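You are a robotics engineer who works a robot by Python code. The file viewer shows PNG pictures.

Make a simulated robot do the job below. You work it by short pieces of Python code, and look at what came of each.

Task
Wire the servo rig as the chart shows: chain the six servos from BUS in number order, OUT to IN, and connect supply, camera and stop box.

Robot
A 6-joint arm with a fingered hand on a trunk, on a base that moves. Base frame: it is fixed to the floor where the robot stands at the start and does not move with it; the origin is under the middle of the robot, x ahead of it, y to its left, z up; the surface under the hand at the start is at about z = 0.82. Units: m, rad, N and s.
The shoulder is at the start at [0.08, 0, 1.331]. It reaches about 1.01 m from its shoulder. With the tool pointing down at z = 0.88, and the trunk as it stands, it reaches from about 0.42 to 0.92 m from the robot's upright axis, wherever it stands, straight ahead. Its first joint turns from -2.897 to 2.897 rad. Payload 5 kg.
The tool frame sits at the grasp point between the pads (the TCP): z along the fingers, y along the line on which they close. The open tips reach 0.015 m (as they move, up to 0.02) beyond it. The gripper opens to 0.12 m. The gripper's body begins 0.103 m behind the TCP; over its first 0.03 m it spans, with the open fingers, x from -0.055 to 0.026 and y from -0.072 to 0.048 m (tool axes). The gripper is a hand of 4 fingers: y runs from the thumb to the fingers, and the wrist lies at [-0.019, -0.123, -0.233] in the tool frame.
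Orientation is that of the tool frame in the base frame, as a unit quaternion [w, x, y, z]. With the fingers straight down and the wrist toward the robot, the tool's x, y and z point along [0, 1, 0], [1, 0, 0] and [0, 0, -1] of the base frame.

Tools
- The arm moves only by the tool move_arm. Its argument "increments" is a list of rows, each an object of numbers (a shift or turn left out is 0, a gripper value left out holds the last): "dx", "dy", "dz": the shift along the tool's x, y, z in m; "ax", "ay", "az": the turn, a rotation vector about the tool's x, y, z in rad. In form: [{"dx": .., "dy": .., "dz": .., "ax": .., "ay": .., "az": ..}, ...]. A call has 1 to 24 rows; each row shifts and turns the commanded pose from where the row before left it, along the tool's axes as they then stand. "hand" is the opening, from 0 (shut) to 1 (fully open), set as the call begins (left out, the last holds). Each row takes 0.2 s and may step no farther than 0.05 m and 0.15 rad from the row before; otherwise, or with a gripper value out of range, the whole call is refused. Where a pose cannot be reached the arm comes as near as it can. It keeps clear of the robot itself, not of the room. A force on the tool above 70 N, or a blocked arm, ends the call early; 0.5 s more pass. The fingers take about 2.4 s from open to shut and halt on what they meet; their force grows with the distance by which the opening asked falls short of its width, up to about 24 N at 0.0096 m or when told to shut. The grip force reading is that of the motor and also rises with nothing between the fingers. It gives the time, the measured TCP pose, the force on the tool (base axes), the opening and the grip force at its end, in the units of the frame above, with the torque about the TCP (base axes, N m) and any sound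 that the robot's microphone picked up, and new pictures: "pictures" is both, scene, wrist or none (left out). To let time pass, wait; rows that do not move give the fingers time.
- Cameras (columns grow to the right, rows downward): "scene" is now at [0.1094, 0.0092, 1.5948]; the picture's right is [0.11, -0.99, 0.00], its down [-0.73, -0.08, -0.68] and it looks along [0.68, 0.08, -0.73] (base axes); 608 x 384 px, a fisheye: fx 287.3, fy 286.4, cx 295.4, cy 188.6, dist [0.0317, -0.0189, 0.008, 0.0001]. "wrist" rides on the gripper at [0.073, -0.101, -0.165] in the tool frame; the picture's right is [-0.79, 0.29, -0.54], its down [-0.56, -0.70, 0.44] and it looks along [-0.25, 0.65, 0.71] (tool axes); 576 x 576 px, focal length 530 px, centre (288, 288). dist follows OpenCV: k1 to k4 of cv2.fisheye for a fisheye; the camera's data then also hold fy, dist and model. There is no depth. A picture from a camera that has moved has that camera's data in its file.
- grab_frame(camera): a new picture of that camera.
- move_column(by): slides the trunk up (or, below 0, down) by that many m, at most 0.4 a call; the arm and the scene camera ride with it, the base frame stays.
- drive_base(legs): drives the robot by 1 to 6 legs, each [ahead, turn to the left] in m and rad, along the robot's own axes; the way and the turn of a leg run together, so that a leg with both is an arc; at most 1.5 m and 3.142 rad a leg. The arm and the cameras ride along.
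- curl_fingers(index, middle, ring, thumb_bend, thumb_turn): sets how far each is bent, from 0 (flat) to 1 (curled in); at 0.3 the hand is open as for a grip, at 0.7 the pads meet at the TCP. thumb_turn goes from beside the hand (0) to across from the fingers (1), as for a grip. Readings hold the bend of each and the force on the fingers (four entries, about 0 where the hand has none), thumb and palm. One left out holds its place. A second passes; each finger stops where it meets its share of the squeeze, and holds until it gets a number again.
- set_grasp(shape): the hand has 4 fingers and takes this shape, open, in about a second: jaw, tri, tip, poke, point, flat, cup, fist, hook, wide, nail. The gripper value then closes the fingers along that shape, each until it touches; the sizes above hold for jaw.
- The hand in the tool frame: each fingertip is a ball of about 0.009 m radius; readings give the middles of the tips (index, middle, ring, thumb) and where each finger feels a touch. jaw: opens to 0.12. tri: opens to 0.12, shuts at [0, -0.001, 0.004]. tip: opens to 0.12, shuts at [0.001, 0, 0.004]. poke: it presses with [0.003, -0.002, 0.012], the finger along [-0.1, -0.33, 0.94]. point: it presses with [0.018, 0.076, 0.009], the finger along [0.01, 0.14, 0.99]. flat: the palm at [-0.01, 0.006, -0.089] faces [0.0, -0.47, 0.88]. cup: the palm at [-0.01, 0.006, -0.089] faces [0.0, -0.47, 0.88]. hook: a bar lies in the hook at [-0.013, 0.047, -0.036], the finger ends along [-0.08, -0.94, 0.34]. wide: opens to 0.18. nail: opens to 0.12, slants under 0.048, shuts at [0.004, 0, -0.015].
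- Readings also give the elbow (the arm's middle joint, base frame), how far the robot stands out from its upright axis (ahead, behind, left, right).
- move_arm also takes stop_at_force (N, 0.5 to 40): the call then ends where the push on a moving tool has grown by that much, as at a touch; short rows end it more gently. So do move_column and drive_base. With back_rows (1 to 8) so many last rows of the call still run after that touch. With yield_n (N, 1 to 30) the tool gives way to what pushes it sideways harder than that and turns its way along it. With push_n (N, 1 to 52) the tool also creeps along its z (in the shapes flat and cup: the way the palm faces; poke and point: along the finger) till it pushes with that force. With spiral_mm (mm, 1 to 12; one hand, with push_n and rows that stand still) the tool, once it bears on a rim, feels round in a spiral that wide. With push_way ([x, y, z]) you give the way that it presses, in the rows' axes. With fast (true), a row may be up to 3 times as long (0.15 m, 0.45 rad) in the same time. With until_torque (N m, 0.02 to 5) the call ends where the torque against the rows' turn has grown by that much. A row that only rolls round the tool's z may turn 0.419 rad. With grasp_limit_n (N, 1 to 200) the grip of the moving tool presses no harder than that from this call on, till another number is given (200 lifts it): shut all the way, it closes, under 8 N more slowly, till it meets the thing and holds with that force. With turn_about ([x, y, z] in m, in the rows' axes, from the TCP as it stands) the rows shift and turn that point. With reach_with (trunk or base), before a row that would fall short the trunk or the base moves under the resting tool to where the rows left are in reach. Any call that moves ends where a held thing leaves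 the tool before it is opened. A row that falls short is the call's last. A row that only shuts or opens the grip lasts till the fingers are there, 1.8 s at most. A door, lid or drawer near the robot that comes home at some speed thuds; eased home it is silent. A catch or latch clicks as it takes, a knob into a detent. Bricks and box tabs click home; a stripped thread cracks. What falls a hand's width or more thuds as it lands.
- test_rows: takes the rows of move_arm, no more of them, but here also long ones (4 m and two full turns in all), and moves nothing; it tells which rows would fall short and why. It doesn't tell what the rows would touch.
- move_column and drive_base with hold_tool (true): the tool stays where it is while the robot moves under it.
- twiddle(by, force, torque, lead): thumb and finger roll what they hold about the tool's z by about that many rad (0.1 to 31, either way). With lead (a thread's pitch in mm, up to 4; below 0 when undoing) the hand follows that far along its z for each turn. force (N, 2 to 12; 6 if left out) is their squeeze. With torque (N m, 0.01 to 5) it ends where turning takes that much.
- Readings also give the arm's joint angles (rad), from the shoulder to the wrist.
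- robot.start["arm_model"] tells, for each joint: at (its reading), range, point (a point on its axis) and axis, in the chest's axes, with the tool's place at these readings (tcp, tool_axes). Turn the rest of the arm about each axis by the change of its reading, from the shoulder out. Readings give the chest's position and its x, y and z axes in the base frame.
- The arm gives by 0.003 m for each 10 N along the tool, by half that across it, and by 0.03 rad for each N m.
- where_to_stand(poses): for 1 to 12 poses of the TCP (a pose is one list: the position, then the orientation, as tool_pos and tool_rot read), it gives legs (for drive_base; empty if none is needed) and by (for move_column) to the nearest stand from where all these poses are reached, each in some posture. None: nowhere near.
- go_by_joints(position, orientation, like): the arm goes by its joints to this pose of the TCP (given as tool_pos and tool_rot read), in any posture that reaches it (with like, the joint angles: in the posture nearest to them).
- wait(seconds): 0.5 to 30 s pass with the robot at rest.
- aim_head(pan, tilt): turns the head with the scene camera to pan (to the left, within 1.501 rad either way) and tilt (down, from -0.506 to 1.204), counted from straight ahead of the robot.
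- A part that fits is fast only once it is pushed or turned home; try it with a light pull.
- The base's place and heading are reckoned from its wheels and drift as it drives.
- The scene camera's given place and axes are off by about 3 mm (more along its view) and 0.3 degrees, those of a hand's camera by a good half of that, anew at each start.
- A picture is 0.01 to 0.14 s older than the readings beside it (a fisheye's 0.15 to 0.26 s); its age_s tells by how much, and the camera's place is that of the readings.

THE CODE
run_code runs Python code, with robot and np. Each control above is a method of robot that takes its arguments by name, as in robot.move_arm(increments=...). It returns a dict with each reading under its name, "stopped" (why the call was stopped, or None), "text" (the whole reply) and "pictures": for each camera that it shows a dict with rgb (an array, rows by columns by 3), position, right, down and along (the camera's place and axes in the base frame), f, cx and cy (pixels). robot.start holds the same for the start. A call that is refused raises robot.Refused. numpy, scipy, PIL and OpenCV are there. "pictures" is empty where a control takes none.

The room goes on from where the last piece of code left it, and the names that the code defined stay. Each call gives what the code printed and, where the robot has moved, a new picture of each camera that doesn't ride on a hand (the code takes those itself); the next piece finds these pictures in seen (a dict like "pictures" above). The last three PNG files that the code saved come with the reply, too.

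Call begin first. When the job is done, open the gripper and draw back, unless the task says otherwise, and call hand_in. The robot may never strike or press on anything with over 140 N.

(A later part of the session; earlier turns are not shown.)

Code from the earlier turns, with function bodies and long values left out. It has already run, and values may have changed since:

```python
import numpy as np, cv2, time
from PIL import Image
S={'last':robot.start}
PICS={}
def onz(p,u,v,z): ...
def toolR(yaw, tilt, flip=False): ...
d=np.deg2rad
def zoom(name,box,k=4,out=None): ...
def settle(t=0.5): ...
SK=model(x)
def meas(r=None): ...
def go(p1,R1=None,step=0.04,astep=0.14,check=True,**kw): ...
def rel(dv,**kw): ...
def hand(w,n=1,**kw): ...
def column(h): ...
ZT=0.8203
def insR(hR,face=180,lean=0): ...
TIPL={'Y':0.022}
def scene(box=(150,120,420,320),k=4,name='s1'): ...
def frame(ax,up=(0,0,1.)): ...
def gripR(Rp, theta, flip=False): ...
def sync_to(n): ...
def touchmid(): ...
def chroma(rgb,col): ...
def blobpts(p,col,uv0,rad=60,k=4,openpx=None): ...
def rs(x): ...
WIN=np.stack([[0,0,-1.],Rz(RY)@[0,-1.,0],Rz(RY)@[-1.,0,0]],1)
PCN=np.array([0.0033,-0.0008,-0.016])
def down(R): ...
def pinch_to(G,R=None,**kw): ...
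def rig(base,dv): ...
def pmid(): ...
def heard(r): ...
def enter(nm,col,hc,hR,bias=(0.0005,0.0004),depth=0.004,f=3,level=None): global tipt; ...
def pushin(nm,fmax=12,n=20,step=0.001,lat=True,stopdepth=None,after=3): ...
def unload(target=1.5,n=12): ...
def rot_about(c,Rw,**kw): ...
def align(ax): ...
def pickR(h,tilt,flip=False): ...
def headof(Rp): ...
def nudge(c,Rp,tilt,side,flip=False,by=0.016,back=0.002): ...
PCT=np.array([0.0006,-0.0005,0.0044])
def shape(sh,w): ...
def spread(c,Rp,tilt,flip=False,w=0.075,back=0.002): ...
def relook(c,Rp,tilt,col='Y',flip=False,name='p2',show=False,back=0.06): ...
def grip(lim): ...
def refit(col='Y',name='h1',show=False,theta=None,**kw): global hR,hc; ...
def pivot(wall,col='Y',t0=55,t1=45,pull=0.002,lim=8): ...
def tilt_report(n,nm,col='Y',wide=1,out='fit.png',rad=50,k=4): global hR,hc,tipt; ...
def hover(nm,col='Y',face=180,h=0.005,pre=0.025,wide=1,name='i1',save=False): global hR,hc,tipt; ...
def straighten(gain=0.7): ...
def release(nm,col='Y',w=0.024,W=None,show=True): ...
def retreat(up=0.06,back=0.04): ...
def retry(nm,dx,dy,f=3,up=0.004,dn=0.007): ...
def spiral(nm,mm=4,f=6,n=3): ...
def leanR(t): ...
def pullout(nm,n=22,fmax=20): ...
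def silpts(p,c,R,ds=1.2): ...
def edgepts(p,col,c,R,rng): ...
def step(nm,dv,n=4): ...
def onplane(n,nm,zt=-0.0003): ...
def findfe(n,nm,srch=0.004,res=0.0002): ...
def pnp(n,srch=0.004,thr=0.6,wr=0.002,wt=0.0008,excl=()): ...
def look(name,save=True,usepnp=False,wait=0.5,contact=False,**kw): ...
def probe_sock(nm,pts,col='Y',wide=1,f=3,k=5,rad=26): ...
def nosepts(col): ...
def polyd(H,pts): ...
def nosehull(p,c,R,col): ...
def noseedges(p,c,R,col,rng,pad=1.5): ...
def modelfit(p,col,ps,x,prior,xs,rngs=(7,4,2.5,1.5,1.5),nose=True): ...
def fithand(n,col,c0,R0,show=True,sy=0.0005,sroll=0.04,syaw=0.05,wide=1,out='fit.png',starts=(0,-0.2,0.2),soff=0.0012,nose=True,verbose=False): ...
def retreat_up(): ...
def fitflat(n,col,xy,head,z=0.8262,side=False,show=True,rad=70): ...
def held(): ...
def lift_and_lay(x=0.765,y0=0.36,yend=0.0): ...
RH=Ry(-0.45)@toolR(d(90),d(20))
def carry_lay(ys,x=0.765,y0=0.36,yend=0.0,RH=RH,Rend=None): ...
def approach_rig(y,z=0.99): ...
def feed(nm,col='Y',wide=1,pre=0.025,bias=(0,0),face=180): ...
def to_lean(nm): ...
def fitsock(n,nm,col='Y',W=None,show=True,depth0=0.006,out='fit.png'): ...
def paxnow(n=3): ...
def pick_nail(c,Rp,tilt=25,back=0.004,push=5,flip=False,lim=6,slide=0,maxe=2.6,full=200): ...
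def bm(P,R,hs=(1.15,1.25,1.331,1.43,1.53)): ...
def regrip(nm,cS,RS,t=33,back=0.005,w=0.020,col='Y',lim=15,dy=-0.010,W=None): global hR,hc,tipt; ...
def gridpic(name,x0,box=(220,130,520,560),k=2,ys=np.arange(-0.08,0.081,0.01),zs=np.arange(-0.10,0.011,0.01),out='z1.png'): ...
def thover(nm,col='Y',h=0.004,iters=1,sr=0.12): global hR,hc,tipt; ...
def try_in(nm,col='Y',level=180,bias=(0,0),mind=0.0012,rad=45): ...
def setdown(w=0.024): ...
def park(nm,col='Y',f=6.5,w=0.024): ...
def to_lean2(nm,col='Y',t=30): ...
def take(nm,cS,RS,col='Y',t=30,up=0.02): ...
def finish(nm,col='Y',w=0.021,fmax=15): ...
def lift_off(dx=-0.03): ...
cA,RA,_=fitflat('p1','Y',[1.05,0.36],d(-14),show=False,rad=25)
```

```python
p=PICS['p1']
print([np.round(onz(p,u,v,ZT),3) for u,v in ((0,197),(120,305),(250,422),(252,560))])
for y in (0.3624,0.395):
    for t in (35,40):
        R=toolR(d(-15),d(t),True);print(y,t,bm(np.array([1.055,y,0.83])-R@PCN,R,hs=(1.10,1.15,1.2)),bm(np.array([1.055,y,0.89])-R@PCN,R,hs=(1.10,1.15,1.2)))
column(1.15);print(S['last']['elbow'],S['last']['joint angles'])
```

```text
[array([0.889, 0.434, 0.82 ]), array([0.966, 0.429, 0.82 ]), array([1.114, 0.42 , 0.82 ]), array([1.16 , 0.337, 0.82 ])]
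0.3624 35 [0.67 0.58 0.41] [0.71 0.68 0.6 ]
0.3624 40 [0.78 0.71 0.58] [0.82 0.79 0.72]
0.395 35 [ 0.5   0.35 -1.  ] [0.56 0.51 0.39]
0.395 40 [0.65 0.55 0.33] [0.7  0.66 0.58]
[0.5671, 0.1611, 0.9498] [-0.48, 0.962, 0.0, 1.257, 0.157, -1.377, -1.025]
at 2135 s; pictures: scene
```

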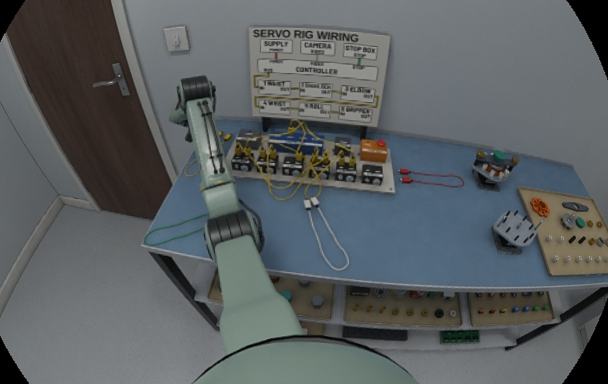

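```python
def nudge(c,Rp,tilt,dv,flip=False,back=0.002):
    h=headof(Rp);R=toolR(h,d(tilt),flip);a=np.array([np.cos(h),np.sin(h),0]);G=c-back*a;G[2]=ZT+0.0135
    go(G+[0,0,0.06]-R@PCT,R);shape('tip',0.021)
    go(G+[0,0,0.014]-R@PCT,R,step=0.02)
    r=go(G-R@PCT,R,step=0.003,stop_at_force=3)
    if r['stopped']: print('nudge touch',r.get('touch'),(meas()[0]+R@PCT-G));rel([0,0,0.001])
    r=rel(dv,step=0.004,free=False,stop_at_force=5);print(r['stopped'],r['contact_force'])
    rel(-np.array(dv)/np.linalg.norm(dv)*0.002,free=False);rel([0,0,0.05]);shape('nail',0.026)
cA,RA=relook(cA,RA,38,flip=True,back=0.03,show=True)
nudge(cA,RA,38,RA[:,1]*0.031,flip=True)
cA,RA=relook(cA+RA[:,1]*0.027,RA,38,flip=True,back=0.03,show=True);print(S['last']['elbow'])
```

```text
pnp: none
flat [1.0501 0.3626 0.8262] -16.8 inl 156 215
None [-0.7, 0.9, 0.1]
Traceback (most recent call last):
  File "code222", line 11, in <module>
    cA,RA=relook(cA+RA[:,1]*0.027,RA,38,flip=True,back=0.03,show=True);print(S['last']['elbow'])
          ~~~~~~^^^^^^^^^^^^^^^^^^^^^^^^^^^^^^^^^^^^^^^^^^^^^^^^^^^^^^
  File "code58", line 18, in relook
    go(G-R@PCN,R);look(name,save=show,usepnp=True);sync_to(name)
    ~~^^^^^^^^^^^
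  File "code18", line 42, in go
    if not ok: raise RuntimeError('path fails at %.2f %s'%(m,q))
               ^^^^^^^^^^^^^^^^^^^^^^^^^^^^^^^^^^^^^^^^^^^^^^^^^
RuntimeError: path fails at 0.90 [-0.4151  1.3152  0.      0.2659  0.2169 -0.7076 -1.1955]
at 2153 s; pictures: scene, p2.png, fit.png
```

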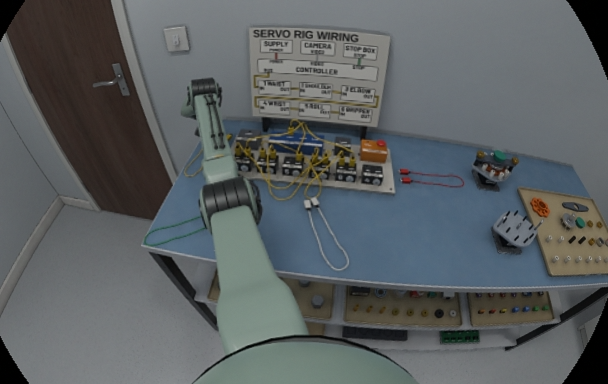

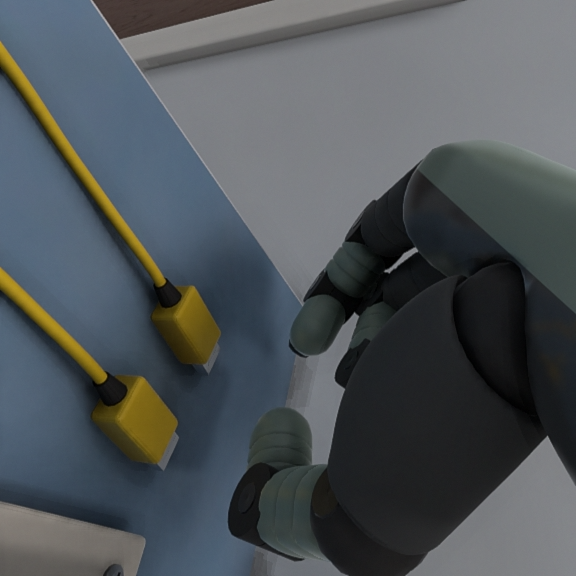

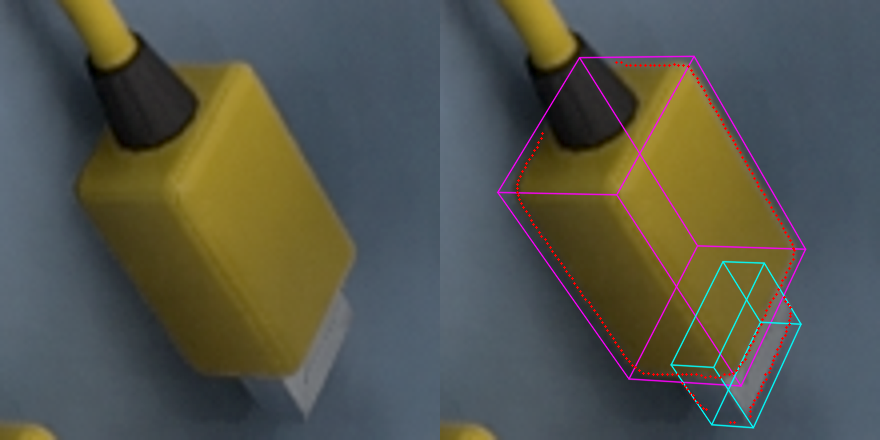

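```python
look('p2');cA,RA,_=fitflat('p2','Y',cA+RA[:,1]*0.027,d(-10),show=True,rad=50)
R=pickR(headof(RA),38,True);print(bm(cA+[0,0,0.0]-R@PCN,R,hs=(1.10,1.15)),S['last']['elbow'])
```

```text
flat [1.0561 0.39   0.8262] -8.7 inl 162 170
[0.64 0.53] [0.5978, 0.1654, 1.0094]
at 2154 s; pictures: scene, p2.png, fit.png
```

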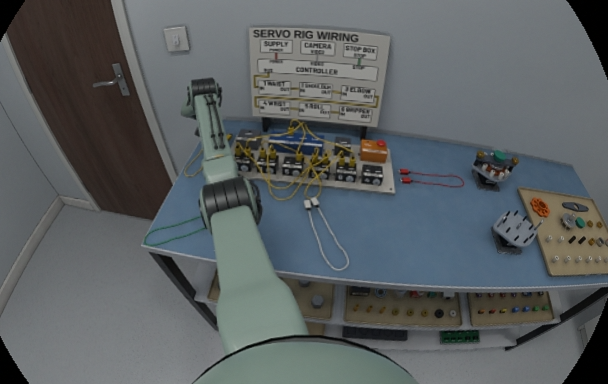

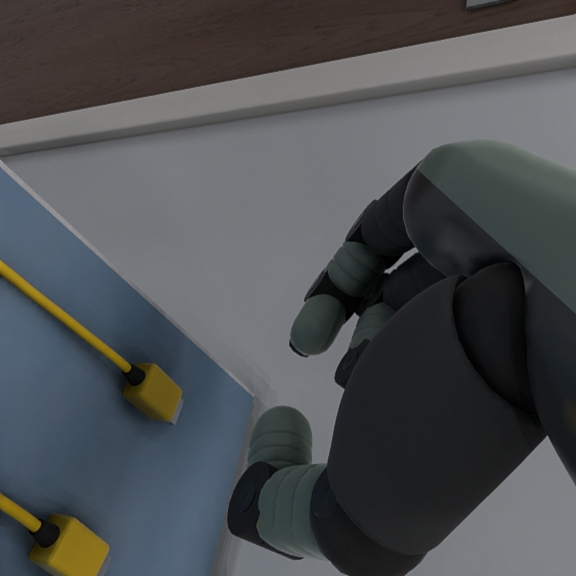

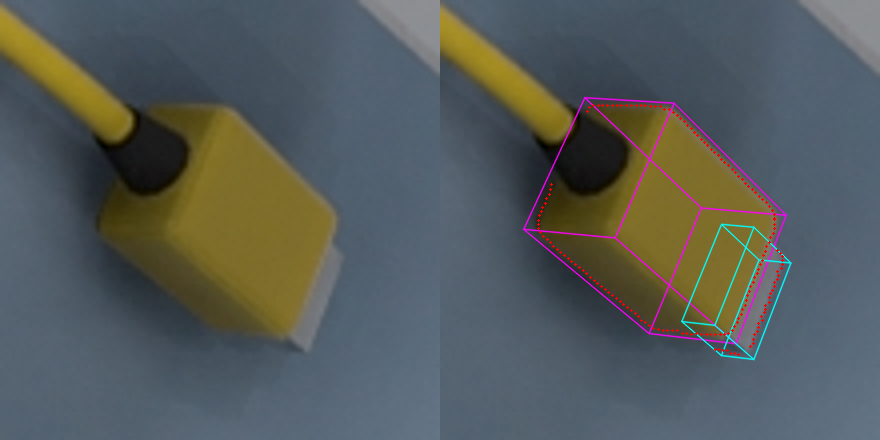

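```python
hc,hR=pick_nail(cA,RA,35,back=0.002,flip=True,maxe=2.4);S['off']=0.0035
rel([-0.005,0,0.03],step=0.008);held()
look('w',save=False);zoom('w',(160,260,400,480),4);print(S['last']['finger forces'],S['last']['gripper_width'])
```

```text
t 2158.0 pos [1.0658, 0.3895, 0.8205] F [0.0, 0.1, 2.2] M [-0.05, 0.0, -0.03] w 0.0266 ff [0.1, 0.0, 0.0, 0.1, 2.2, 0.1] stopped stopped in row 11: the force on the tool changed by as much as was asked; the commanded pose now lies on the row's line, as far along as the tool got
touch at [-0.2 -0.1  1.5] [None, None, None, [0.0097, -0.016, -0.0073]]
closed [-0.1  0.2  1.2] 0.0128 [8.4, 0.0, 0.0, 0.0, 6.6, 0.0]
lifted 0.0096 [10.0, 0.0, 0.0, 0.0, 10.0, 0.1] [[0.0024, 0.006, -0.0115], None, None, [0.0021, -0.0101, -0.0136]]
[10.0, 0.0, 0.0, 0.0, 10.0, 0.0] 0.0096
at 2165 s; pictures: scene, w_z.png
```

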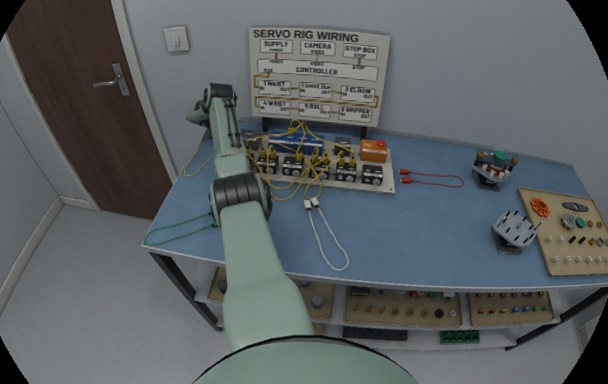

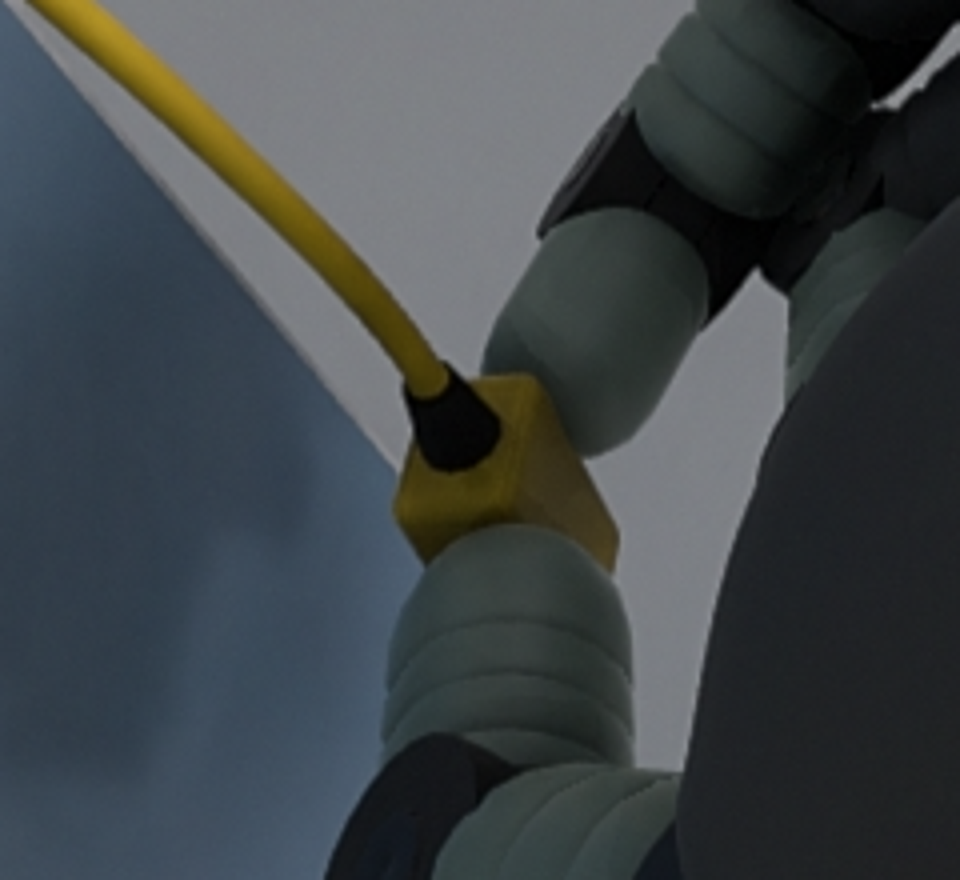

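```python
pinch_to([1.0,0.385,0.98],step=0.012);held();column(1.35)
pinch_to([0.95,0.385,1.12],toolR(d(-25),d(25),True),step=0.012,astep=0.05);held();column(1.55)
pinch_to([0.90,0.38,1.30],step=0.012,astep=0.05);settle(1);held()
scene((190,150,330,300),7)
```

```text
at 2183 s; pictures: scene, s1.png
```

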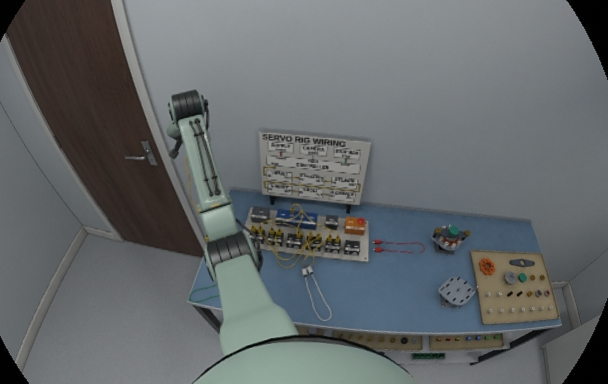

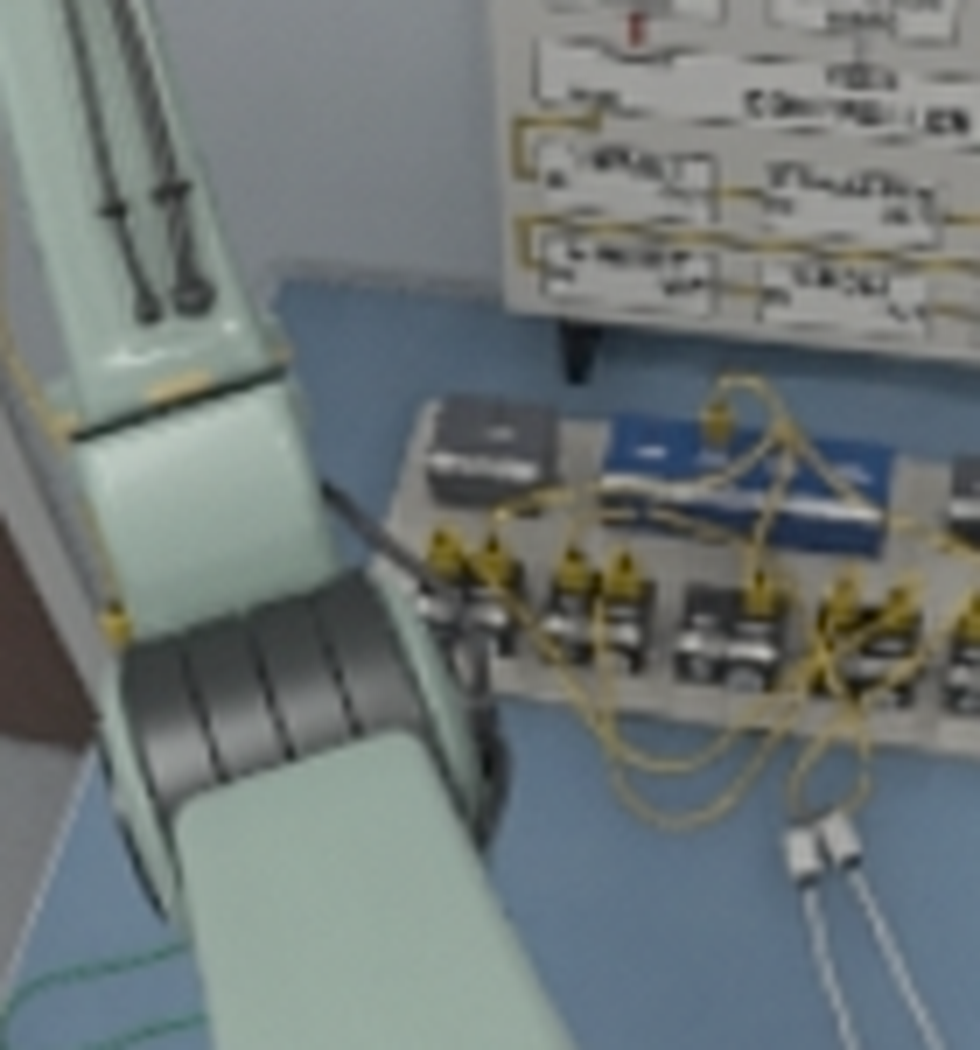

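```python
pinch_to([0.77,0.35,1.31],RH,step=0.01,astep=0.05);settle(1);held()
pinch_to([0.725,0.17,1.29],step=0.01);settle(2.5);held()
pinch_to([0.705,0.13,1.23],toolR(d(90),d(10)),step=0.008,astep=0.04);settle(1)
for (y,z) in [(0.09,1.20),(0.02,1.16),(-0.06,1.10),(-0.14,1.02),(-0.19,0.94)]: pinch_to([0.705,y,z],step=0.012)
held();column(1.331)
pinch_to([0.70,-0.26,0.87],toolR(d(-90),d(25),True),step=0.012,astep=0.06);held()
scene()
```

```text
at 2221 s; pictures: scene, s1.png
```

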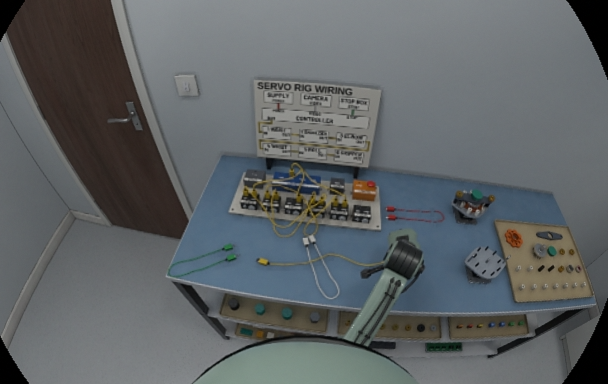

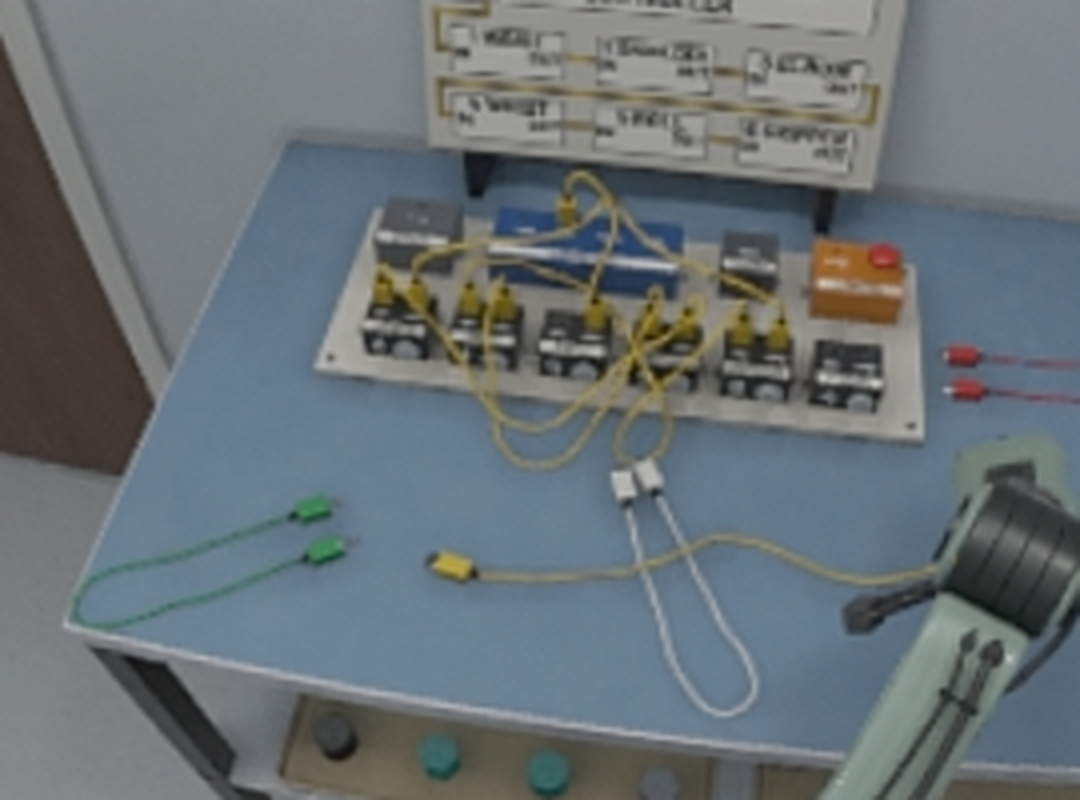

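```python
setdown();hand(0.026,2)
S['pc']=PCN.copy()
pinch_to([0.70,-0.05,0.94],toolR(d(90),d(15)),step=0.025,astep=0.1)
pinch_to([0.665,0.07,0.89],toolR(d(75),d(22)),step=0.025,astep=0.1)
look('p1',save=False)
c,Rp,_=fitflat('p1','Y',[0.68,0.15],d(70),show=False,rad=90)
c,Rp=relook(c,Rp,22,show=True)
```

```text
t 2225.1 pos [0.7045, -0.2667, 0.8217] F [-0.2, 0.1, 0.6] M [-0.02, 0.01, -0.05] w 0.0088 ff [15.8, 0.1, 0.1, 0.0, 15.7, 0.1] stopped stopped in row 10: the force on the tool changed by as much as was asked; the commanded pose now lies on the row's line, as far along as the tool got
flat [0.6833 0.1504 0.8262] 77.8 inl 169 192
flat [0.6823 0.1501 0.8262] 77.9 inl 182 207
at 2235 s; pictures: scene, p2.png, fit.png
```

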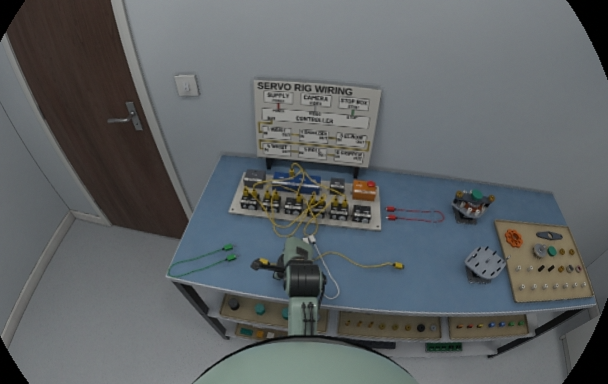

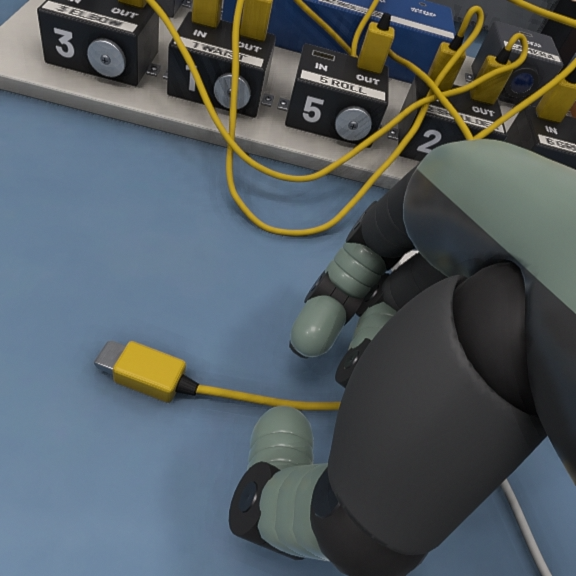

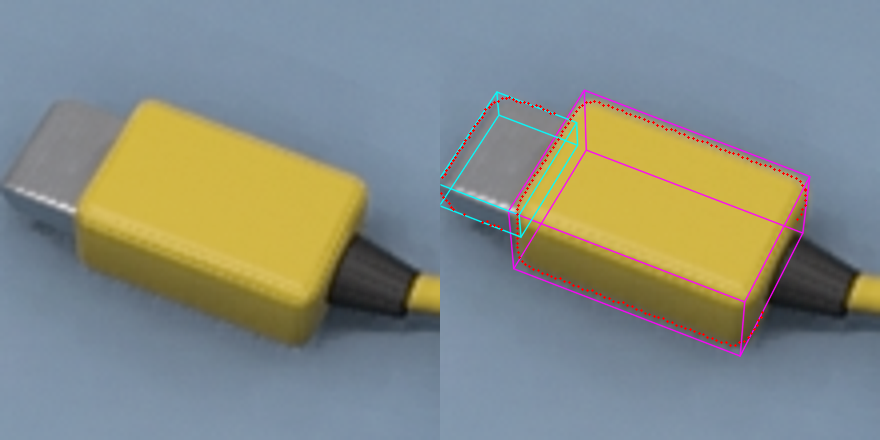

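```python
hc,hR=pick_nail(c,Rp,22,back=0.006);S['off']=0.0035
rel([0,0,0.02],step=0.007)
refit('Y',show=False)
def relay_left(y0=0.24):
    pinch_to([0.73,0.08,0.97],step=0.012);held();column(1.55)
    pinch_to([0.75,0.05,1.15],toolR(d(90),d(10)),step=0.012,astep=0.06);held()
    pinch_to([0.75,0.05,1.28],RH,step=0.01,astep=0.05);settle(1);held()
    pinch_to([0.72,y0-0.02,1.29],step=0.01);settle(2);held()
    pinch_to([0.685,y0,1.24],toolR(d(90),d(10)),step=0.008,astep=0.04);settle(1)
    for (x,y,z) in [(0.685,y0-0.04,1.20),(0.685,y0-0.11,1.16),(0.69,y0-0.19,1.11),(0.71,-0.03,1.05),(0.74,-0.10,0.99)]: pinch_to([x,y,z],step=0.012)
    held();column(1.331)
relay_left()
pinch_to([0.80,-0.15,0.97],toolR(d(-40),d(25),True),step=0.012,astep=0.08);held()
pinch_to([0.87,-0.165,0.96],toolR(d(-15),d(45),True),step=0.012,astep=0.08);held()
refit('Y',show=True);Image.fromarray(PICS['h1']['rgb']).save('w.png');scene()
```

```text
t 2239.0 pos [0.6817, 0.1459, 0.814] F [0.0, 0.4, 0.9] M [-0.01, -0.01, 0.0] w 0.0261 ff [0.0, 0.1, 0.0, 0.1, 0.8, 0.1] stopped stopped in row 11: the force on the tool changed by as much as was asked; the commanded pose now lies on the row's line, as far along as the tool got
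touch at [-1.  -1.  -0.1] [None, None, None, [-0.0035, -0.0236, -0.0071]]
closed [-0.6 -0.2 -1. ] 0.0119 [6.8, 0.0, 0.0, 0.0, 6.9, 0.0]
lifted 0.0088 [9.7, 0.0, 0.1, 0.0, 9.7, 0.1] [[0.0028, 0.0065, -0.014], None, None, [0.0065, -0.0101, -0.014]]
hand fit inl 146 / 193 theta 66.1 roll,yaw 0.028 -0.062 pinch in plug [-6.5 -0.2  3. ]
hand fit inl 147 / 185 theta 67.4 roll,yaw 0.003 -0.023 pinch in plug [-6.2  0.   2.3]
at 2291 s; pictures: scene, fit.png, w.png, s1.png
```

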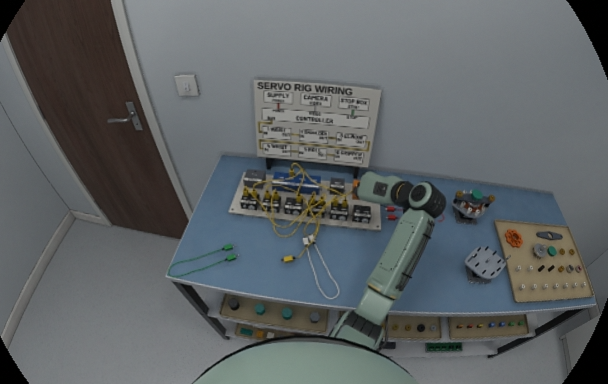

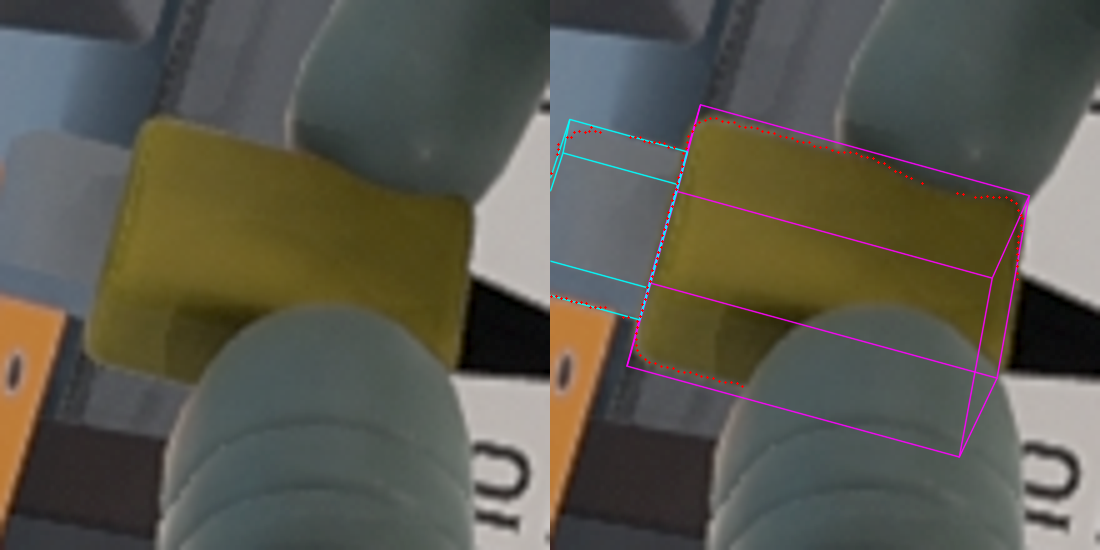

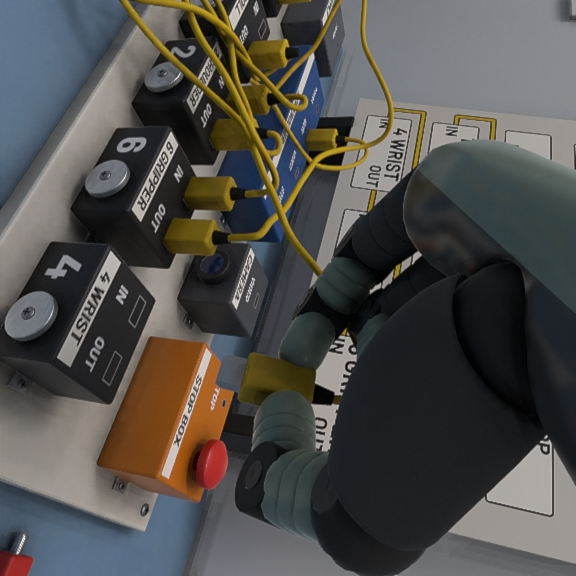

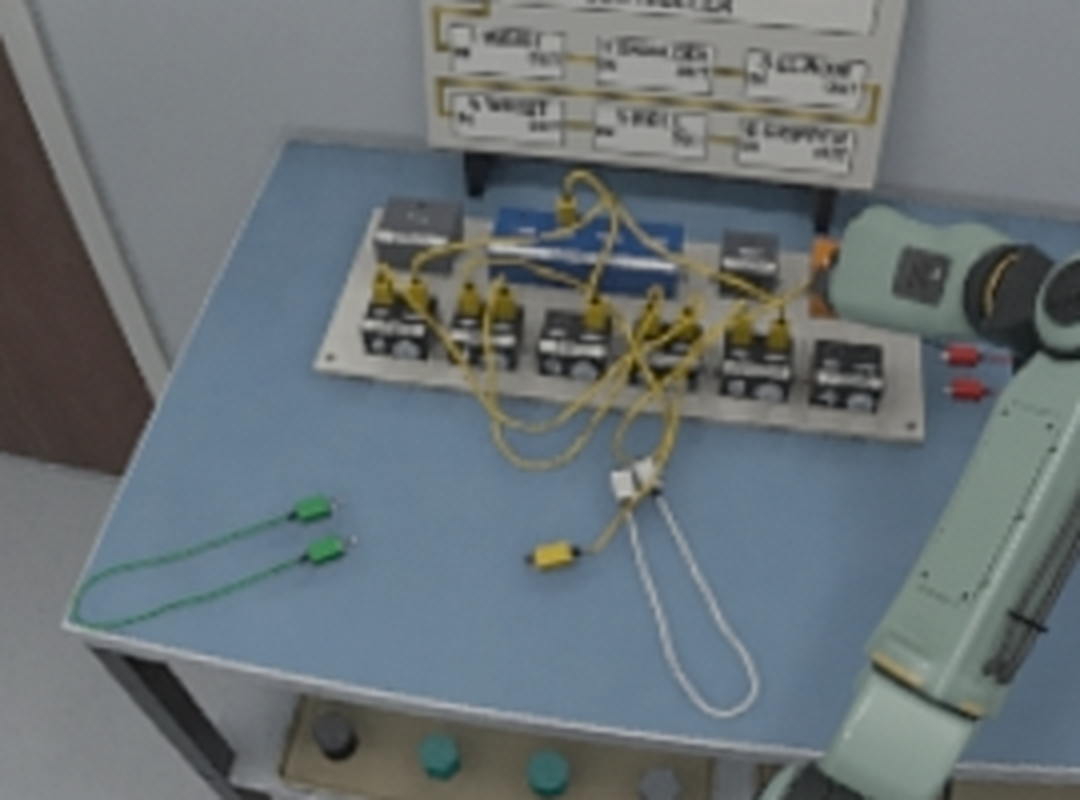

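```python
pivot(rig(SK['4O'],[0.011,-0.003,0]),'Y',t0=55,t1=42)
hover('4O','Y',h=0.004)
try_in('4O')
```

```text
hand fit inl 135 / 173 theta 66.4 roll,yaw -0.022 -0.031 pinch in plug [-6.4 -0.3  2.6]
pull [1.35, 0.32, -0.16] [5.2, 0.0, 0.0, 0.1, 4.9, 0.1]
turn [0.71, -0.13, 0.52] [5.1, 0.0, 0.0, 0.0, 5.0, 0.0]
hand fit inl 115 / 159 theta 50.5 roll,yaw 0.045 -0.066 pinch in plug [-5.8  0.   3. ]
hand fit inl 117 / 162 theta 50.1 roll,yaw 0.02 -0.069 pinch in plug [-5.7  0.2  2.7]
tip-socket (rig frame, mm) [1.41 0.11 2.89] axis [ 0.006 -0.005 -1.   ] wide [ 0.019 -1.     0.005]
t 2313.9 pos [0.8989, -0.1597, 0.885] F [0.1, -0.4, 0.2] M [0.01, 0.01, 0.02] w 0.0068 ff [17.0, 0.0, 0.0, 0.0, 17.5, 0.0] stopped stopped in row 13: the force on the tool changed by as much as was asked; the commanded pose now lies on the row's line, as far along as the tool got
tip [-1.5 -0.7 -2.7] F [0.1, -0.4, 0.2] None ff [17.0, 0.0, 0.0, 0.0, 17.5, 0.0] w 0.0068 stop True
tip-socket (rig frame, mm) [-1.52 -0.06 -1.92] axis [ 0.003 -0.    -1.   ] wide [ 0.004 -1.    -0.   ]
[-0.08, -0.46, 1.28]
at 2314 s; pictures: scene, fit.png, z1.png
```

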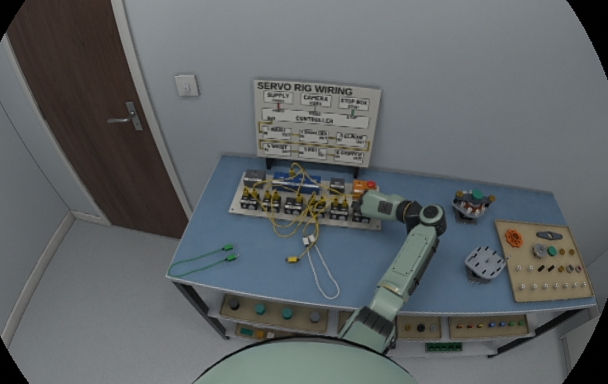

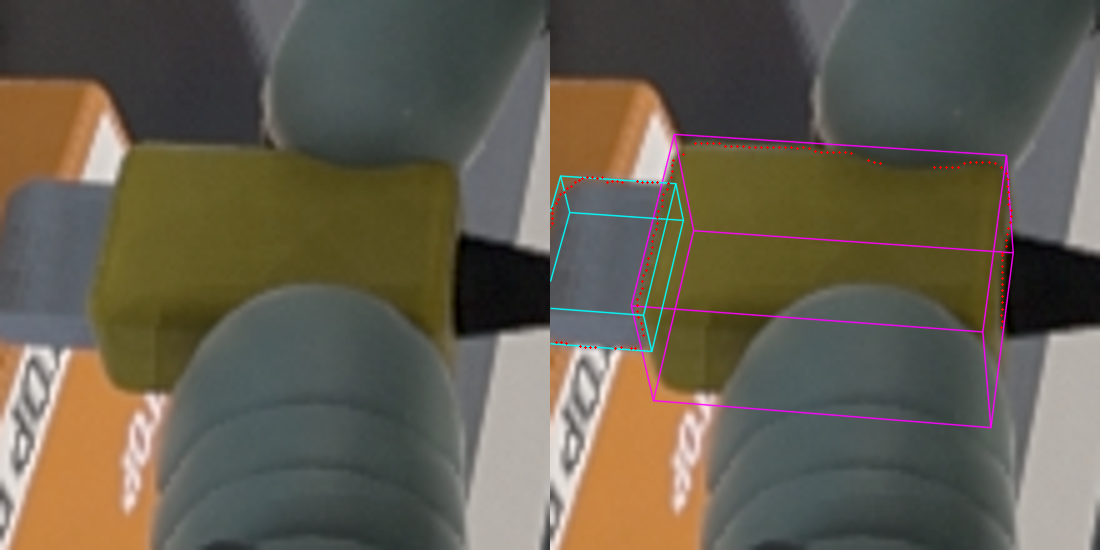

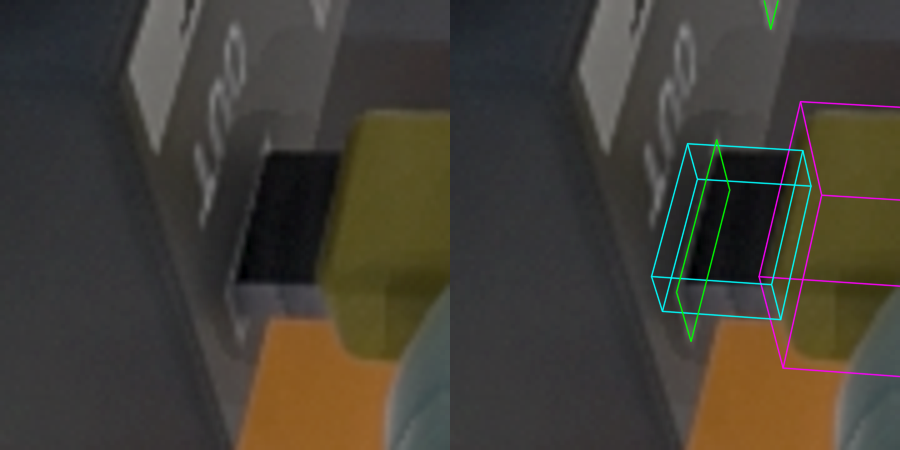

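```python
step('4O',[0.0008,0,0])
cS,RS,dep=park('4O')
cS,RS,dep=to_lean2('4O');scene()
```

```text
[-0.6  0.8 -2.4] [-0.99, -0.7, 0.54] []
-2.8:(-0.5 0.1 2.3) | -3.3:(-0.8 -0.4 2.3) | -3.1:(-0.9 -0.5 4.2) | -4.4:(-1.6 -0.8 4.7) | -4.9:(-1.0 -0.1 5.7) | -4.0:(-0.2 0.2 6.2) | -7.0:(-0.4 0.2 7.1)
ff [23.9, 0.1, 0.0, 0.0, 23.9, 0.0] stopped None snap False
in socket 4O depth mm 4.1 axis [-0.016 -0.062 -0.998] inl 102 137
in socket 4O depth mm 5.5 axis [-0.012  0.015 -1.   ] inl 98 123
at 2342 s; pictures: scene, g1.png, fit.png, s1.png
```

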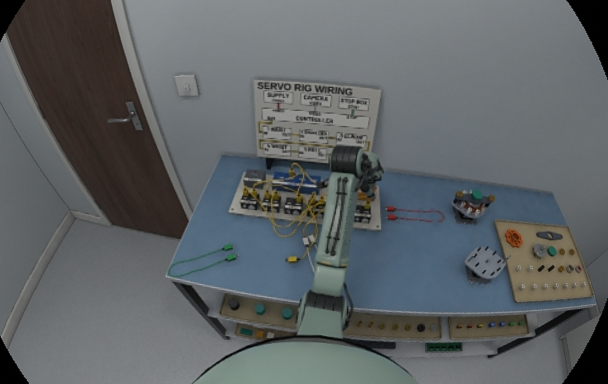

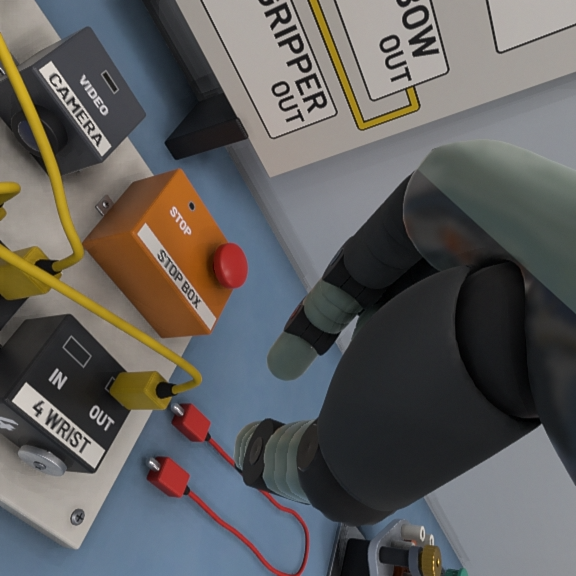

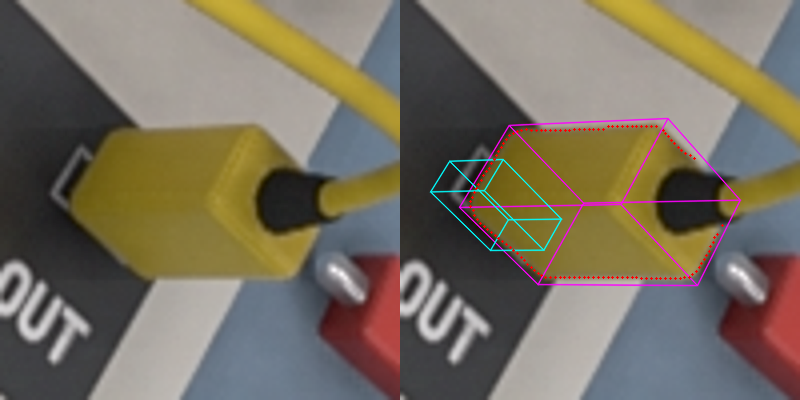

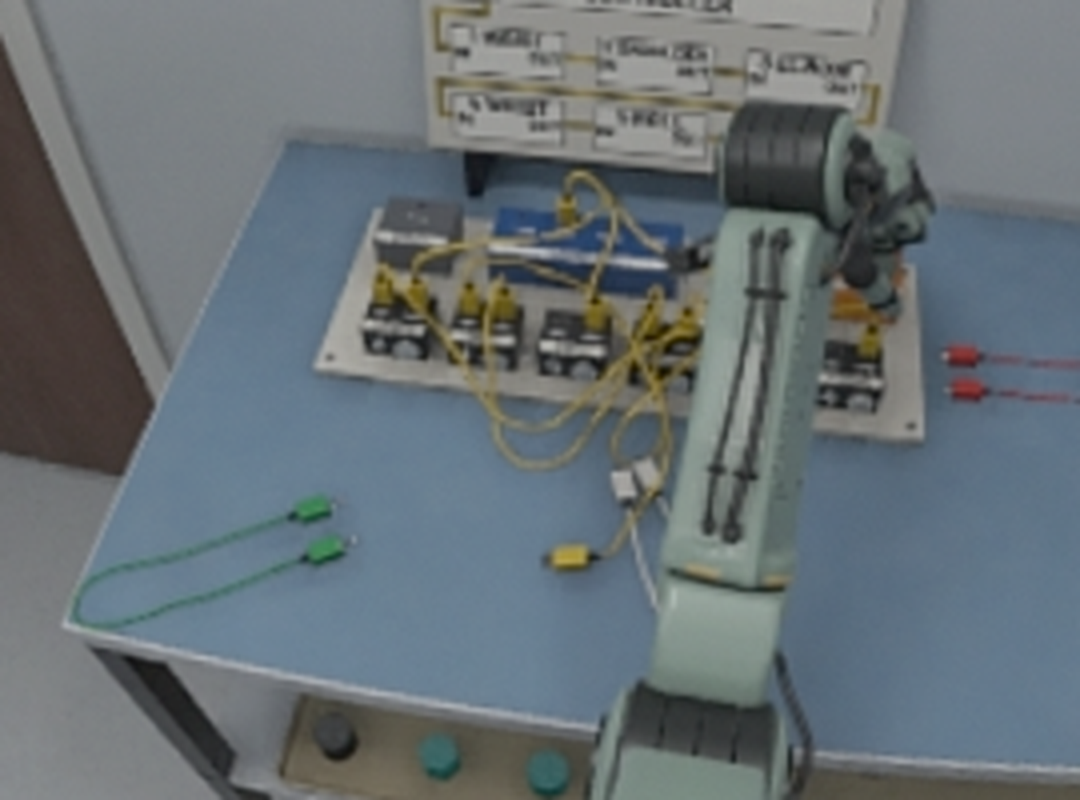

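```python
cS=SK['4O']+[0.0002,0.0003,TIPL['Y']-0.0046];RS=WIN.copy()
take('4O',cS,RS)
Ri=insR(hR,180);tipt=hc+hR[:,0]*TIPL['Y']
go(rig(SK['4O'],[-0.05,0.0,0.10])-Ri@tipt,Ri,step=0.01,astep=0.04)
go(rig(SK['6I'],[-0.06,0.0,0.17])-Ri@tipt,Ri,step=0.01)
go(rig(SK['5I'],[-0.06,0.0,0.17])-Ri@tipt,Ri,step=0.01);r=settle();print(r['mean force'])
r=go(rig(SK['5I'],[-0.045,0.0,0.05])-Ri@tipt,Ri,step=0.008,stop_at_force=3);r=settle();print(r['mean force'])
S['pax']=paxnow();refit('Y',show=True,wide=2,sroll=0.12,syaw=0.12);Image.fromarray(PICS['h1']['rgb']).save('w.png');scene()
```

```text
in socket 4O depth mm 4.2 axis [ 0.024  0.015 -1.   ] inl 76 102
t 2350.7 pos [0.8921, -0.1612, 0.8924] F [1.6, -0.7, 1.3] M [-0.02, -0.03, -0.02] w 0.003 ff [15.4, 0.0, 0.0, 0.0, 13.8, 0.1] stopped None
[[0.0027, 0.0114, 0.006], [-0.0111, -0.0032, -0.0688], [-0.0329, -0.0049, -0.0773], [0.0, -0.0138, 0.0038]] [[0.0031, 0.0058, 0.0062], None, None, [0.0015, -0.0074, 0.0044]]
-4.3:(1.3 -0.1 -0.7) | -3.7:(0.9 0.2 -3.8) | 0.1:(0.9 -0.1 -0.1) | 1.1:(0.1 0.1 -0.1) | 2.7:(-0.0 0.3 -0.2) | 4.0:(-0.0 -0.4 0.2)
ff [15.1, 0.1, 0.0, 0.1, 15.0, 0.0] None
[-0.46, 0.05, -0.18]
[0.0883 0.9903 0.1075]
hand fit inl 115 / 134 theta 32.9 roll,yaw 0.051 0.028 pinch in plug [-4.2 -0.6 -0.1]
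[0.79, 0.2, -0.08]
[-0.04, 0.05, -0.19]
hand fit inl 99 / 120 theta 32.9 roll,yaw 0.048 0.002 pinch in plug [-4.2 -0.1 -0. ]
at 2379 s; pictures: scene, fit.png, w.png, s1.png
```

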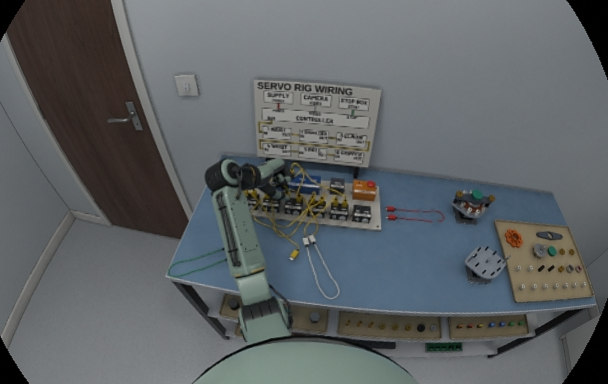

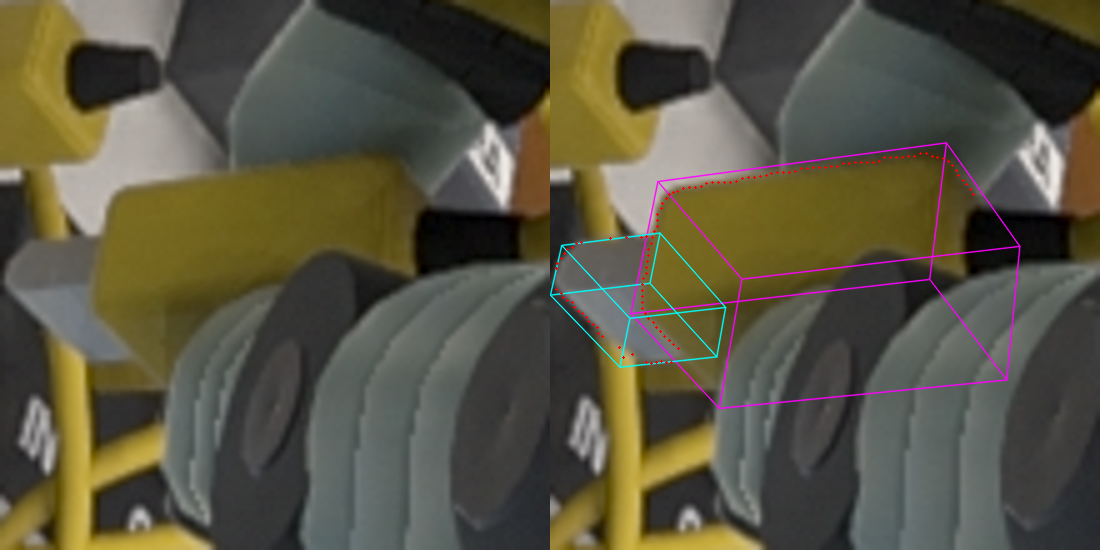

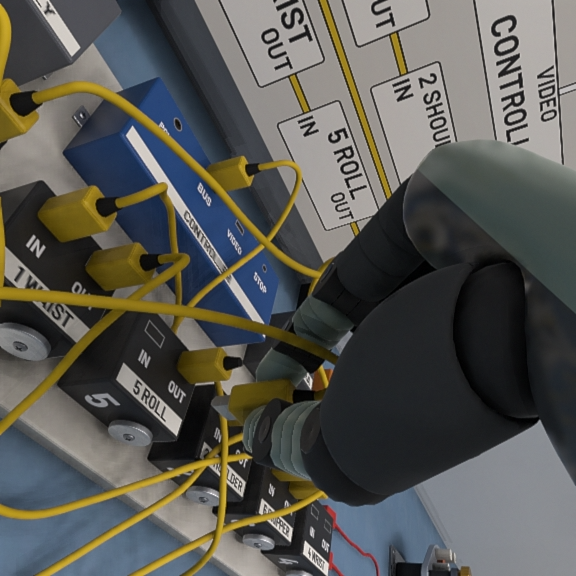

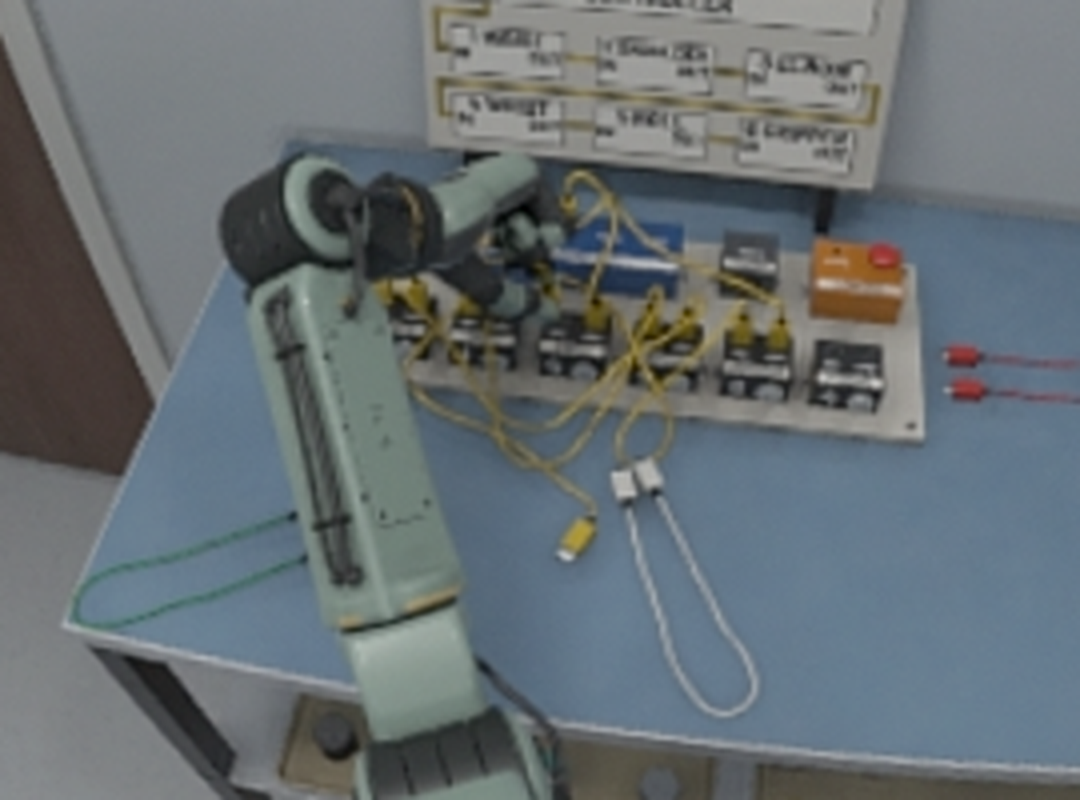

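```python
Ri=insR(hR,180);tipt=hc+hR[:,0]*TIPL['Y']
for dx,z in ((-0.03,0.025),(-0.015,0.015),(0.0,0.012)):
    r=go(rig(SK['5I'],[dx,0.0,z])-Ri@tipt,Ri,step=0.003,astep=0.03,stop_at_force=3,free=False);r=settle();print(r['mean force'],r['finger forces'])
thover('5I',iters=2);print(S['last']['mean force'])
Image.fromarray(PICS['i1']['rgb']).save('w.png')
try_in('5I')
```

```text
[-0.2, -0.13, -0.24] [15.4, 0.1, 0.0, 0.0, 15.4, 0.0]
[0.31, -0.08, -0.5] [15.4, 0.0, 0.0, 0.0, 15.4, 0.0]
[0.25, -0.21, 0.09] [15.4, 0.0, 0.0, 0.0, 15.4, 0.0]
hand fit inl 76 / 87 theta 31.6 roll,yaw 0.038 0.016 pinch in plug [-3.9 -0.2 -0.3]
tip-socket (rig frame, mm) [ 0.1  -0.35  4.36] axis [ 0.012 -0.026 -1.   ] wide [-0.01  -1.     0.026]
hand fit inl 85 / 96 theta 31.7 roll,yaw 0.041 0.018 pinch in plug [-4.4 -0.2 -0.2]
tip-socket (rig frame, mm) [ 0.3  -0.74  3.65] axis [ 0.003 -0.    -1.   ] wide [-0.001 -1.     0.   ]
[-0.42, -0.33, 0.19]
t 2393.3 pos [0.9042, 0.0966, 0.8937] F [1.2, 0.8, 0.6] M [-0.01, -0.02, 0.03] w 0.0034 ff [15.7, 0.1, 0.1, 0.0, 15.2, 0.1] stopped stopped in row 15: the force on the tool changed by as much as was asked; the commanded pose now lies on the row's line, as far along as the tool got
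tip [ 0.9 -0.8 -2.6] F [1.2, 0.8, 0.6] None ff [15.7, 0.1, 0.1, 0.0, 15.2, 0.1] w 0.0034 stop True
tip-socket (rig frame, mm) [ 0.28 -0.6  -2.01] axis [ 0.003 -0.001 -1.   ] wide [-0.001 -1.     0.001]
[0.44, 0.49, 0.95]
at 2394 s; pictures: scene, w.png, z1.png
```

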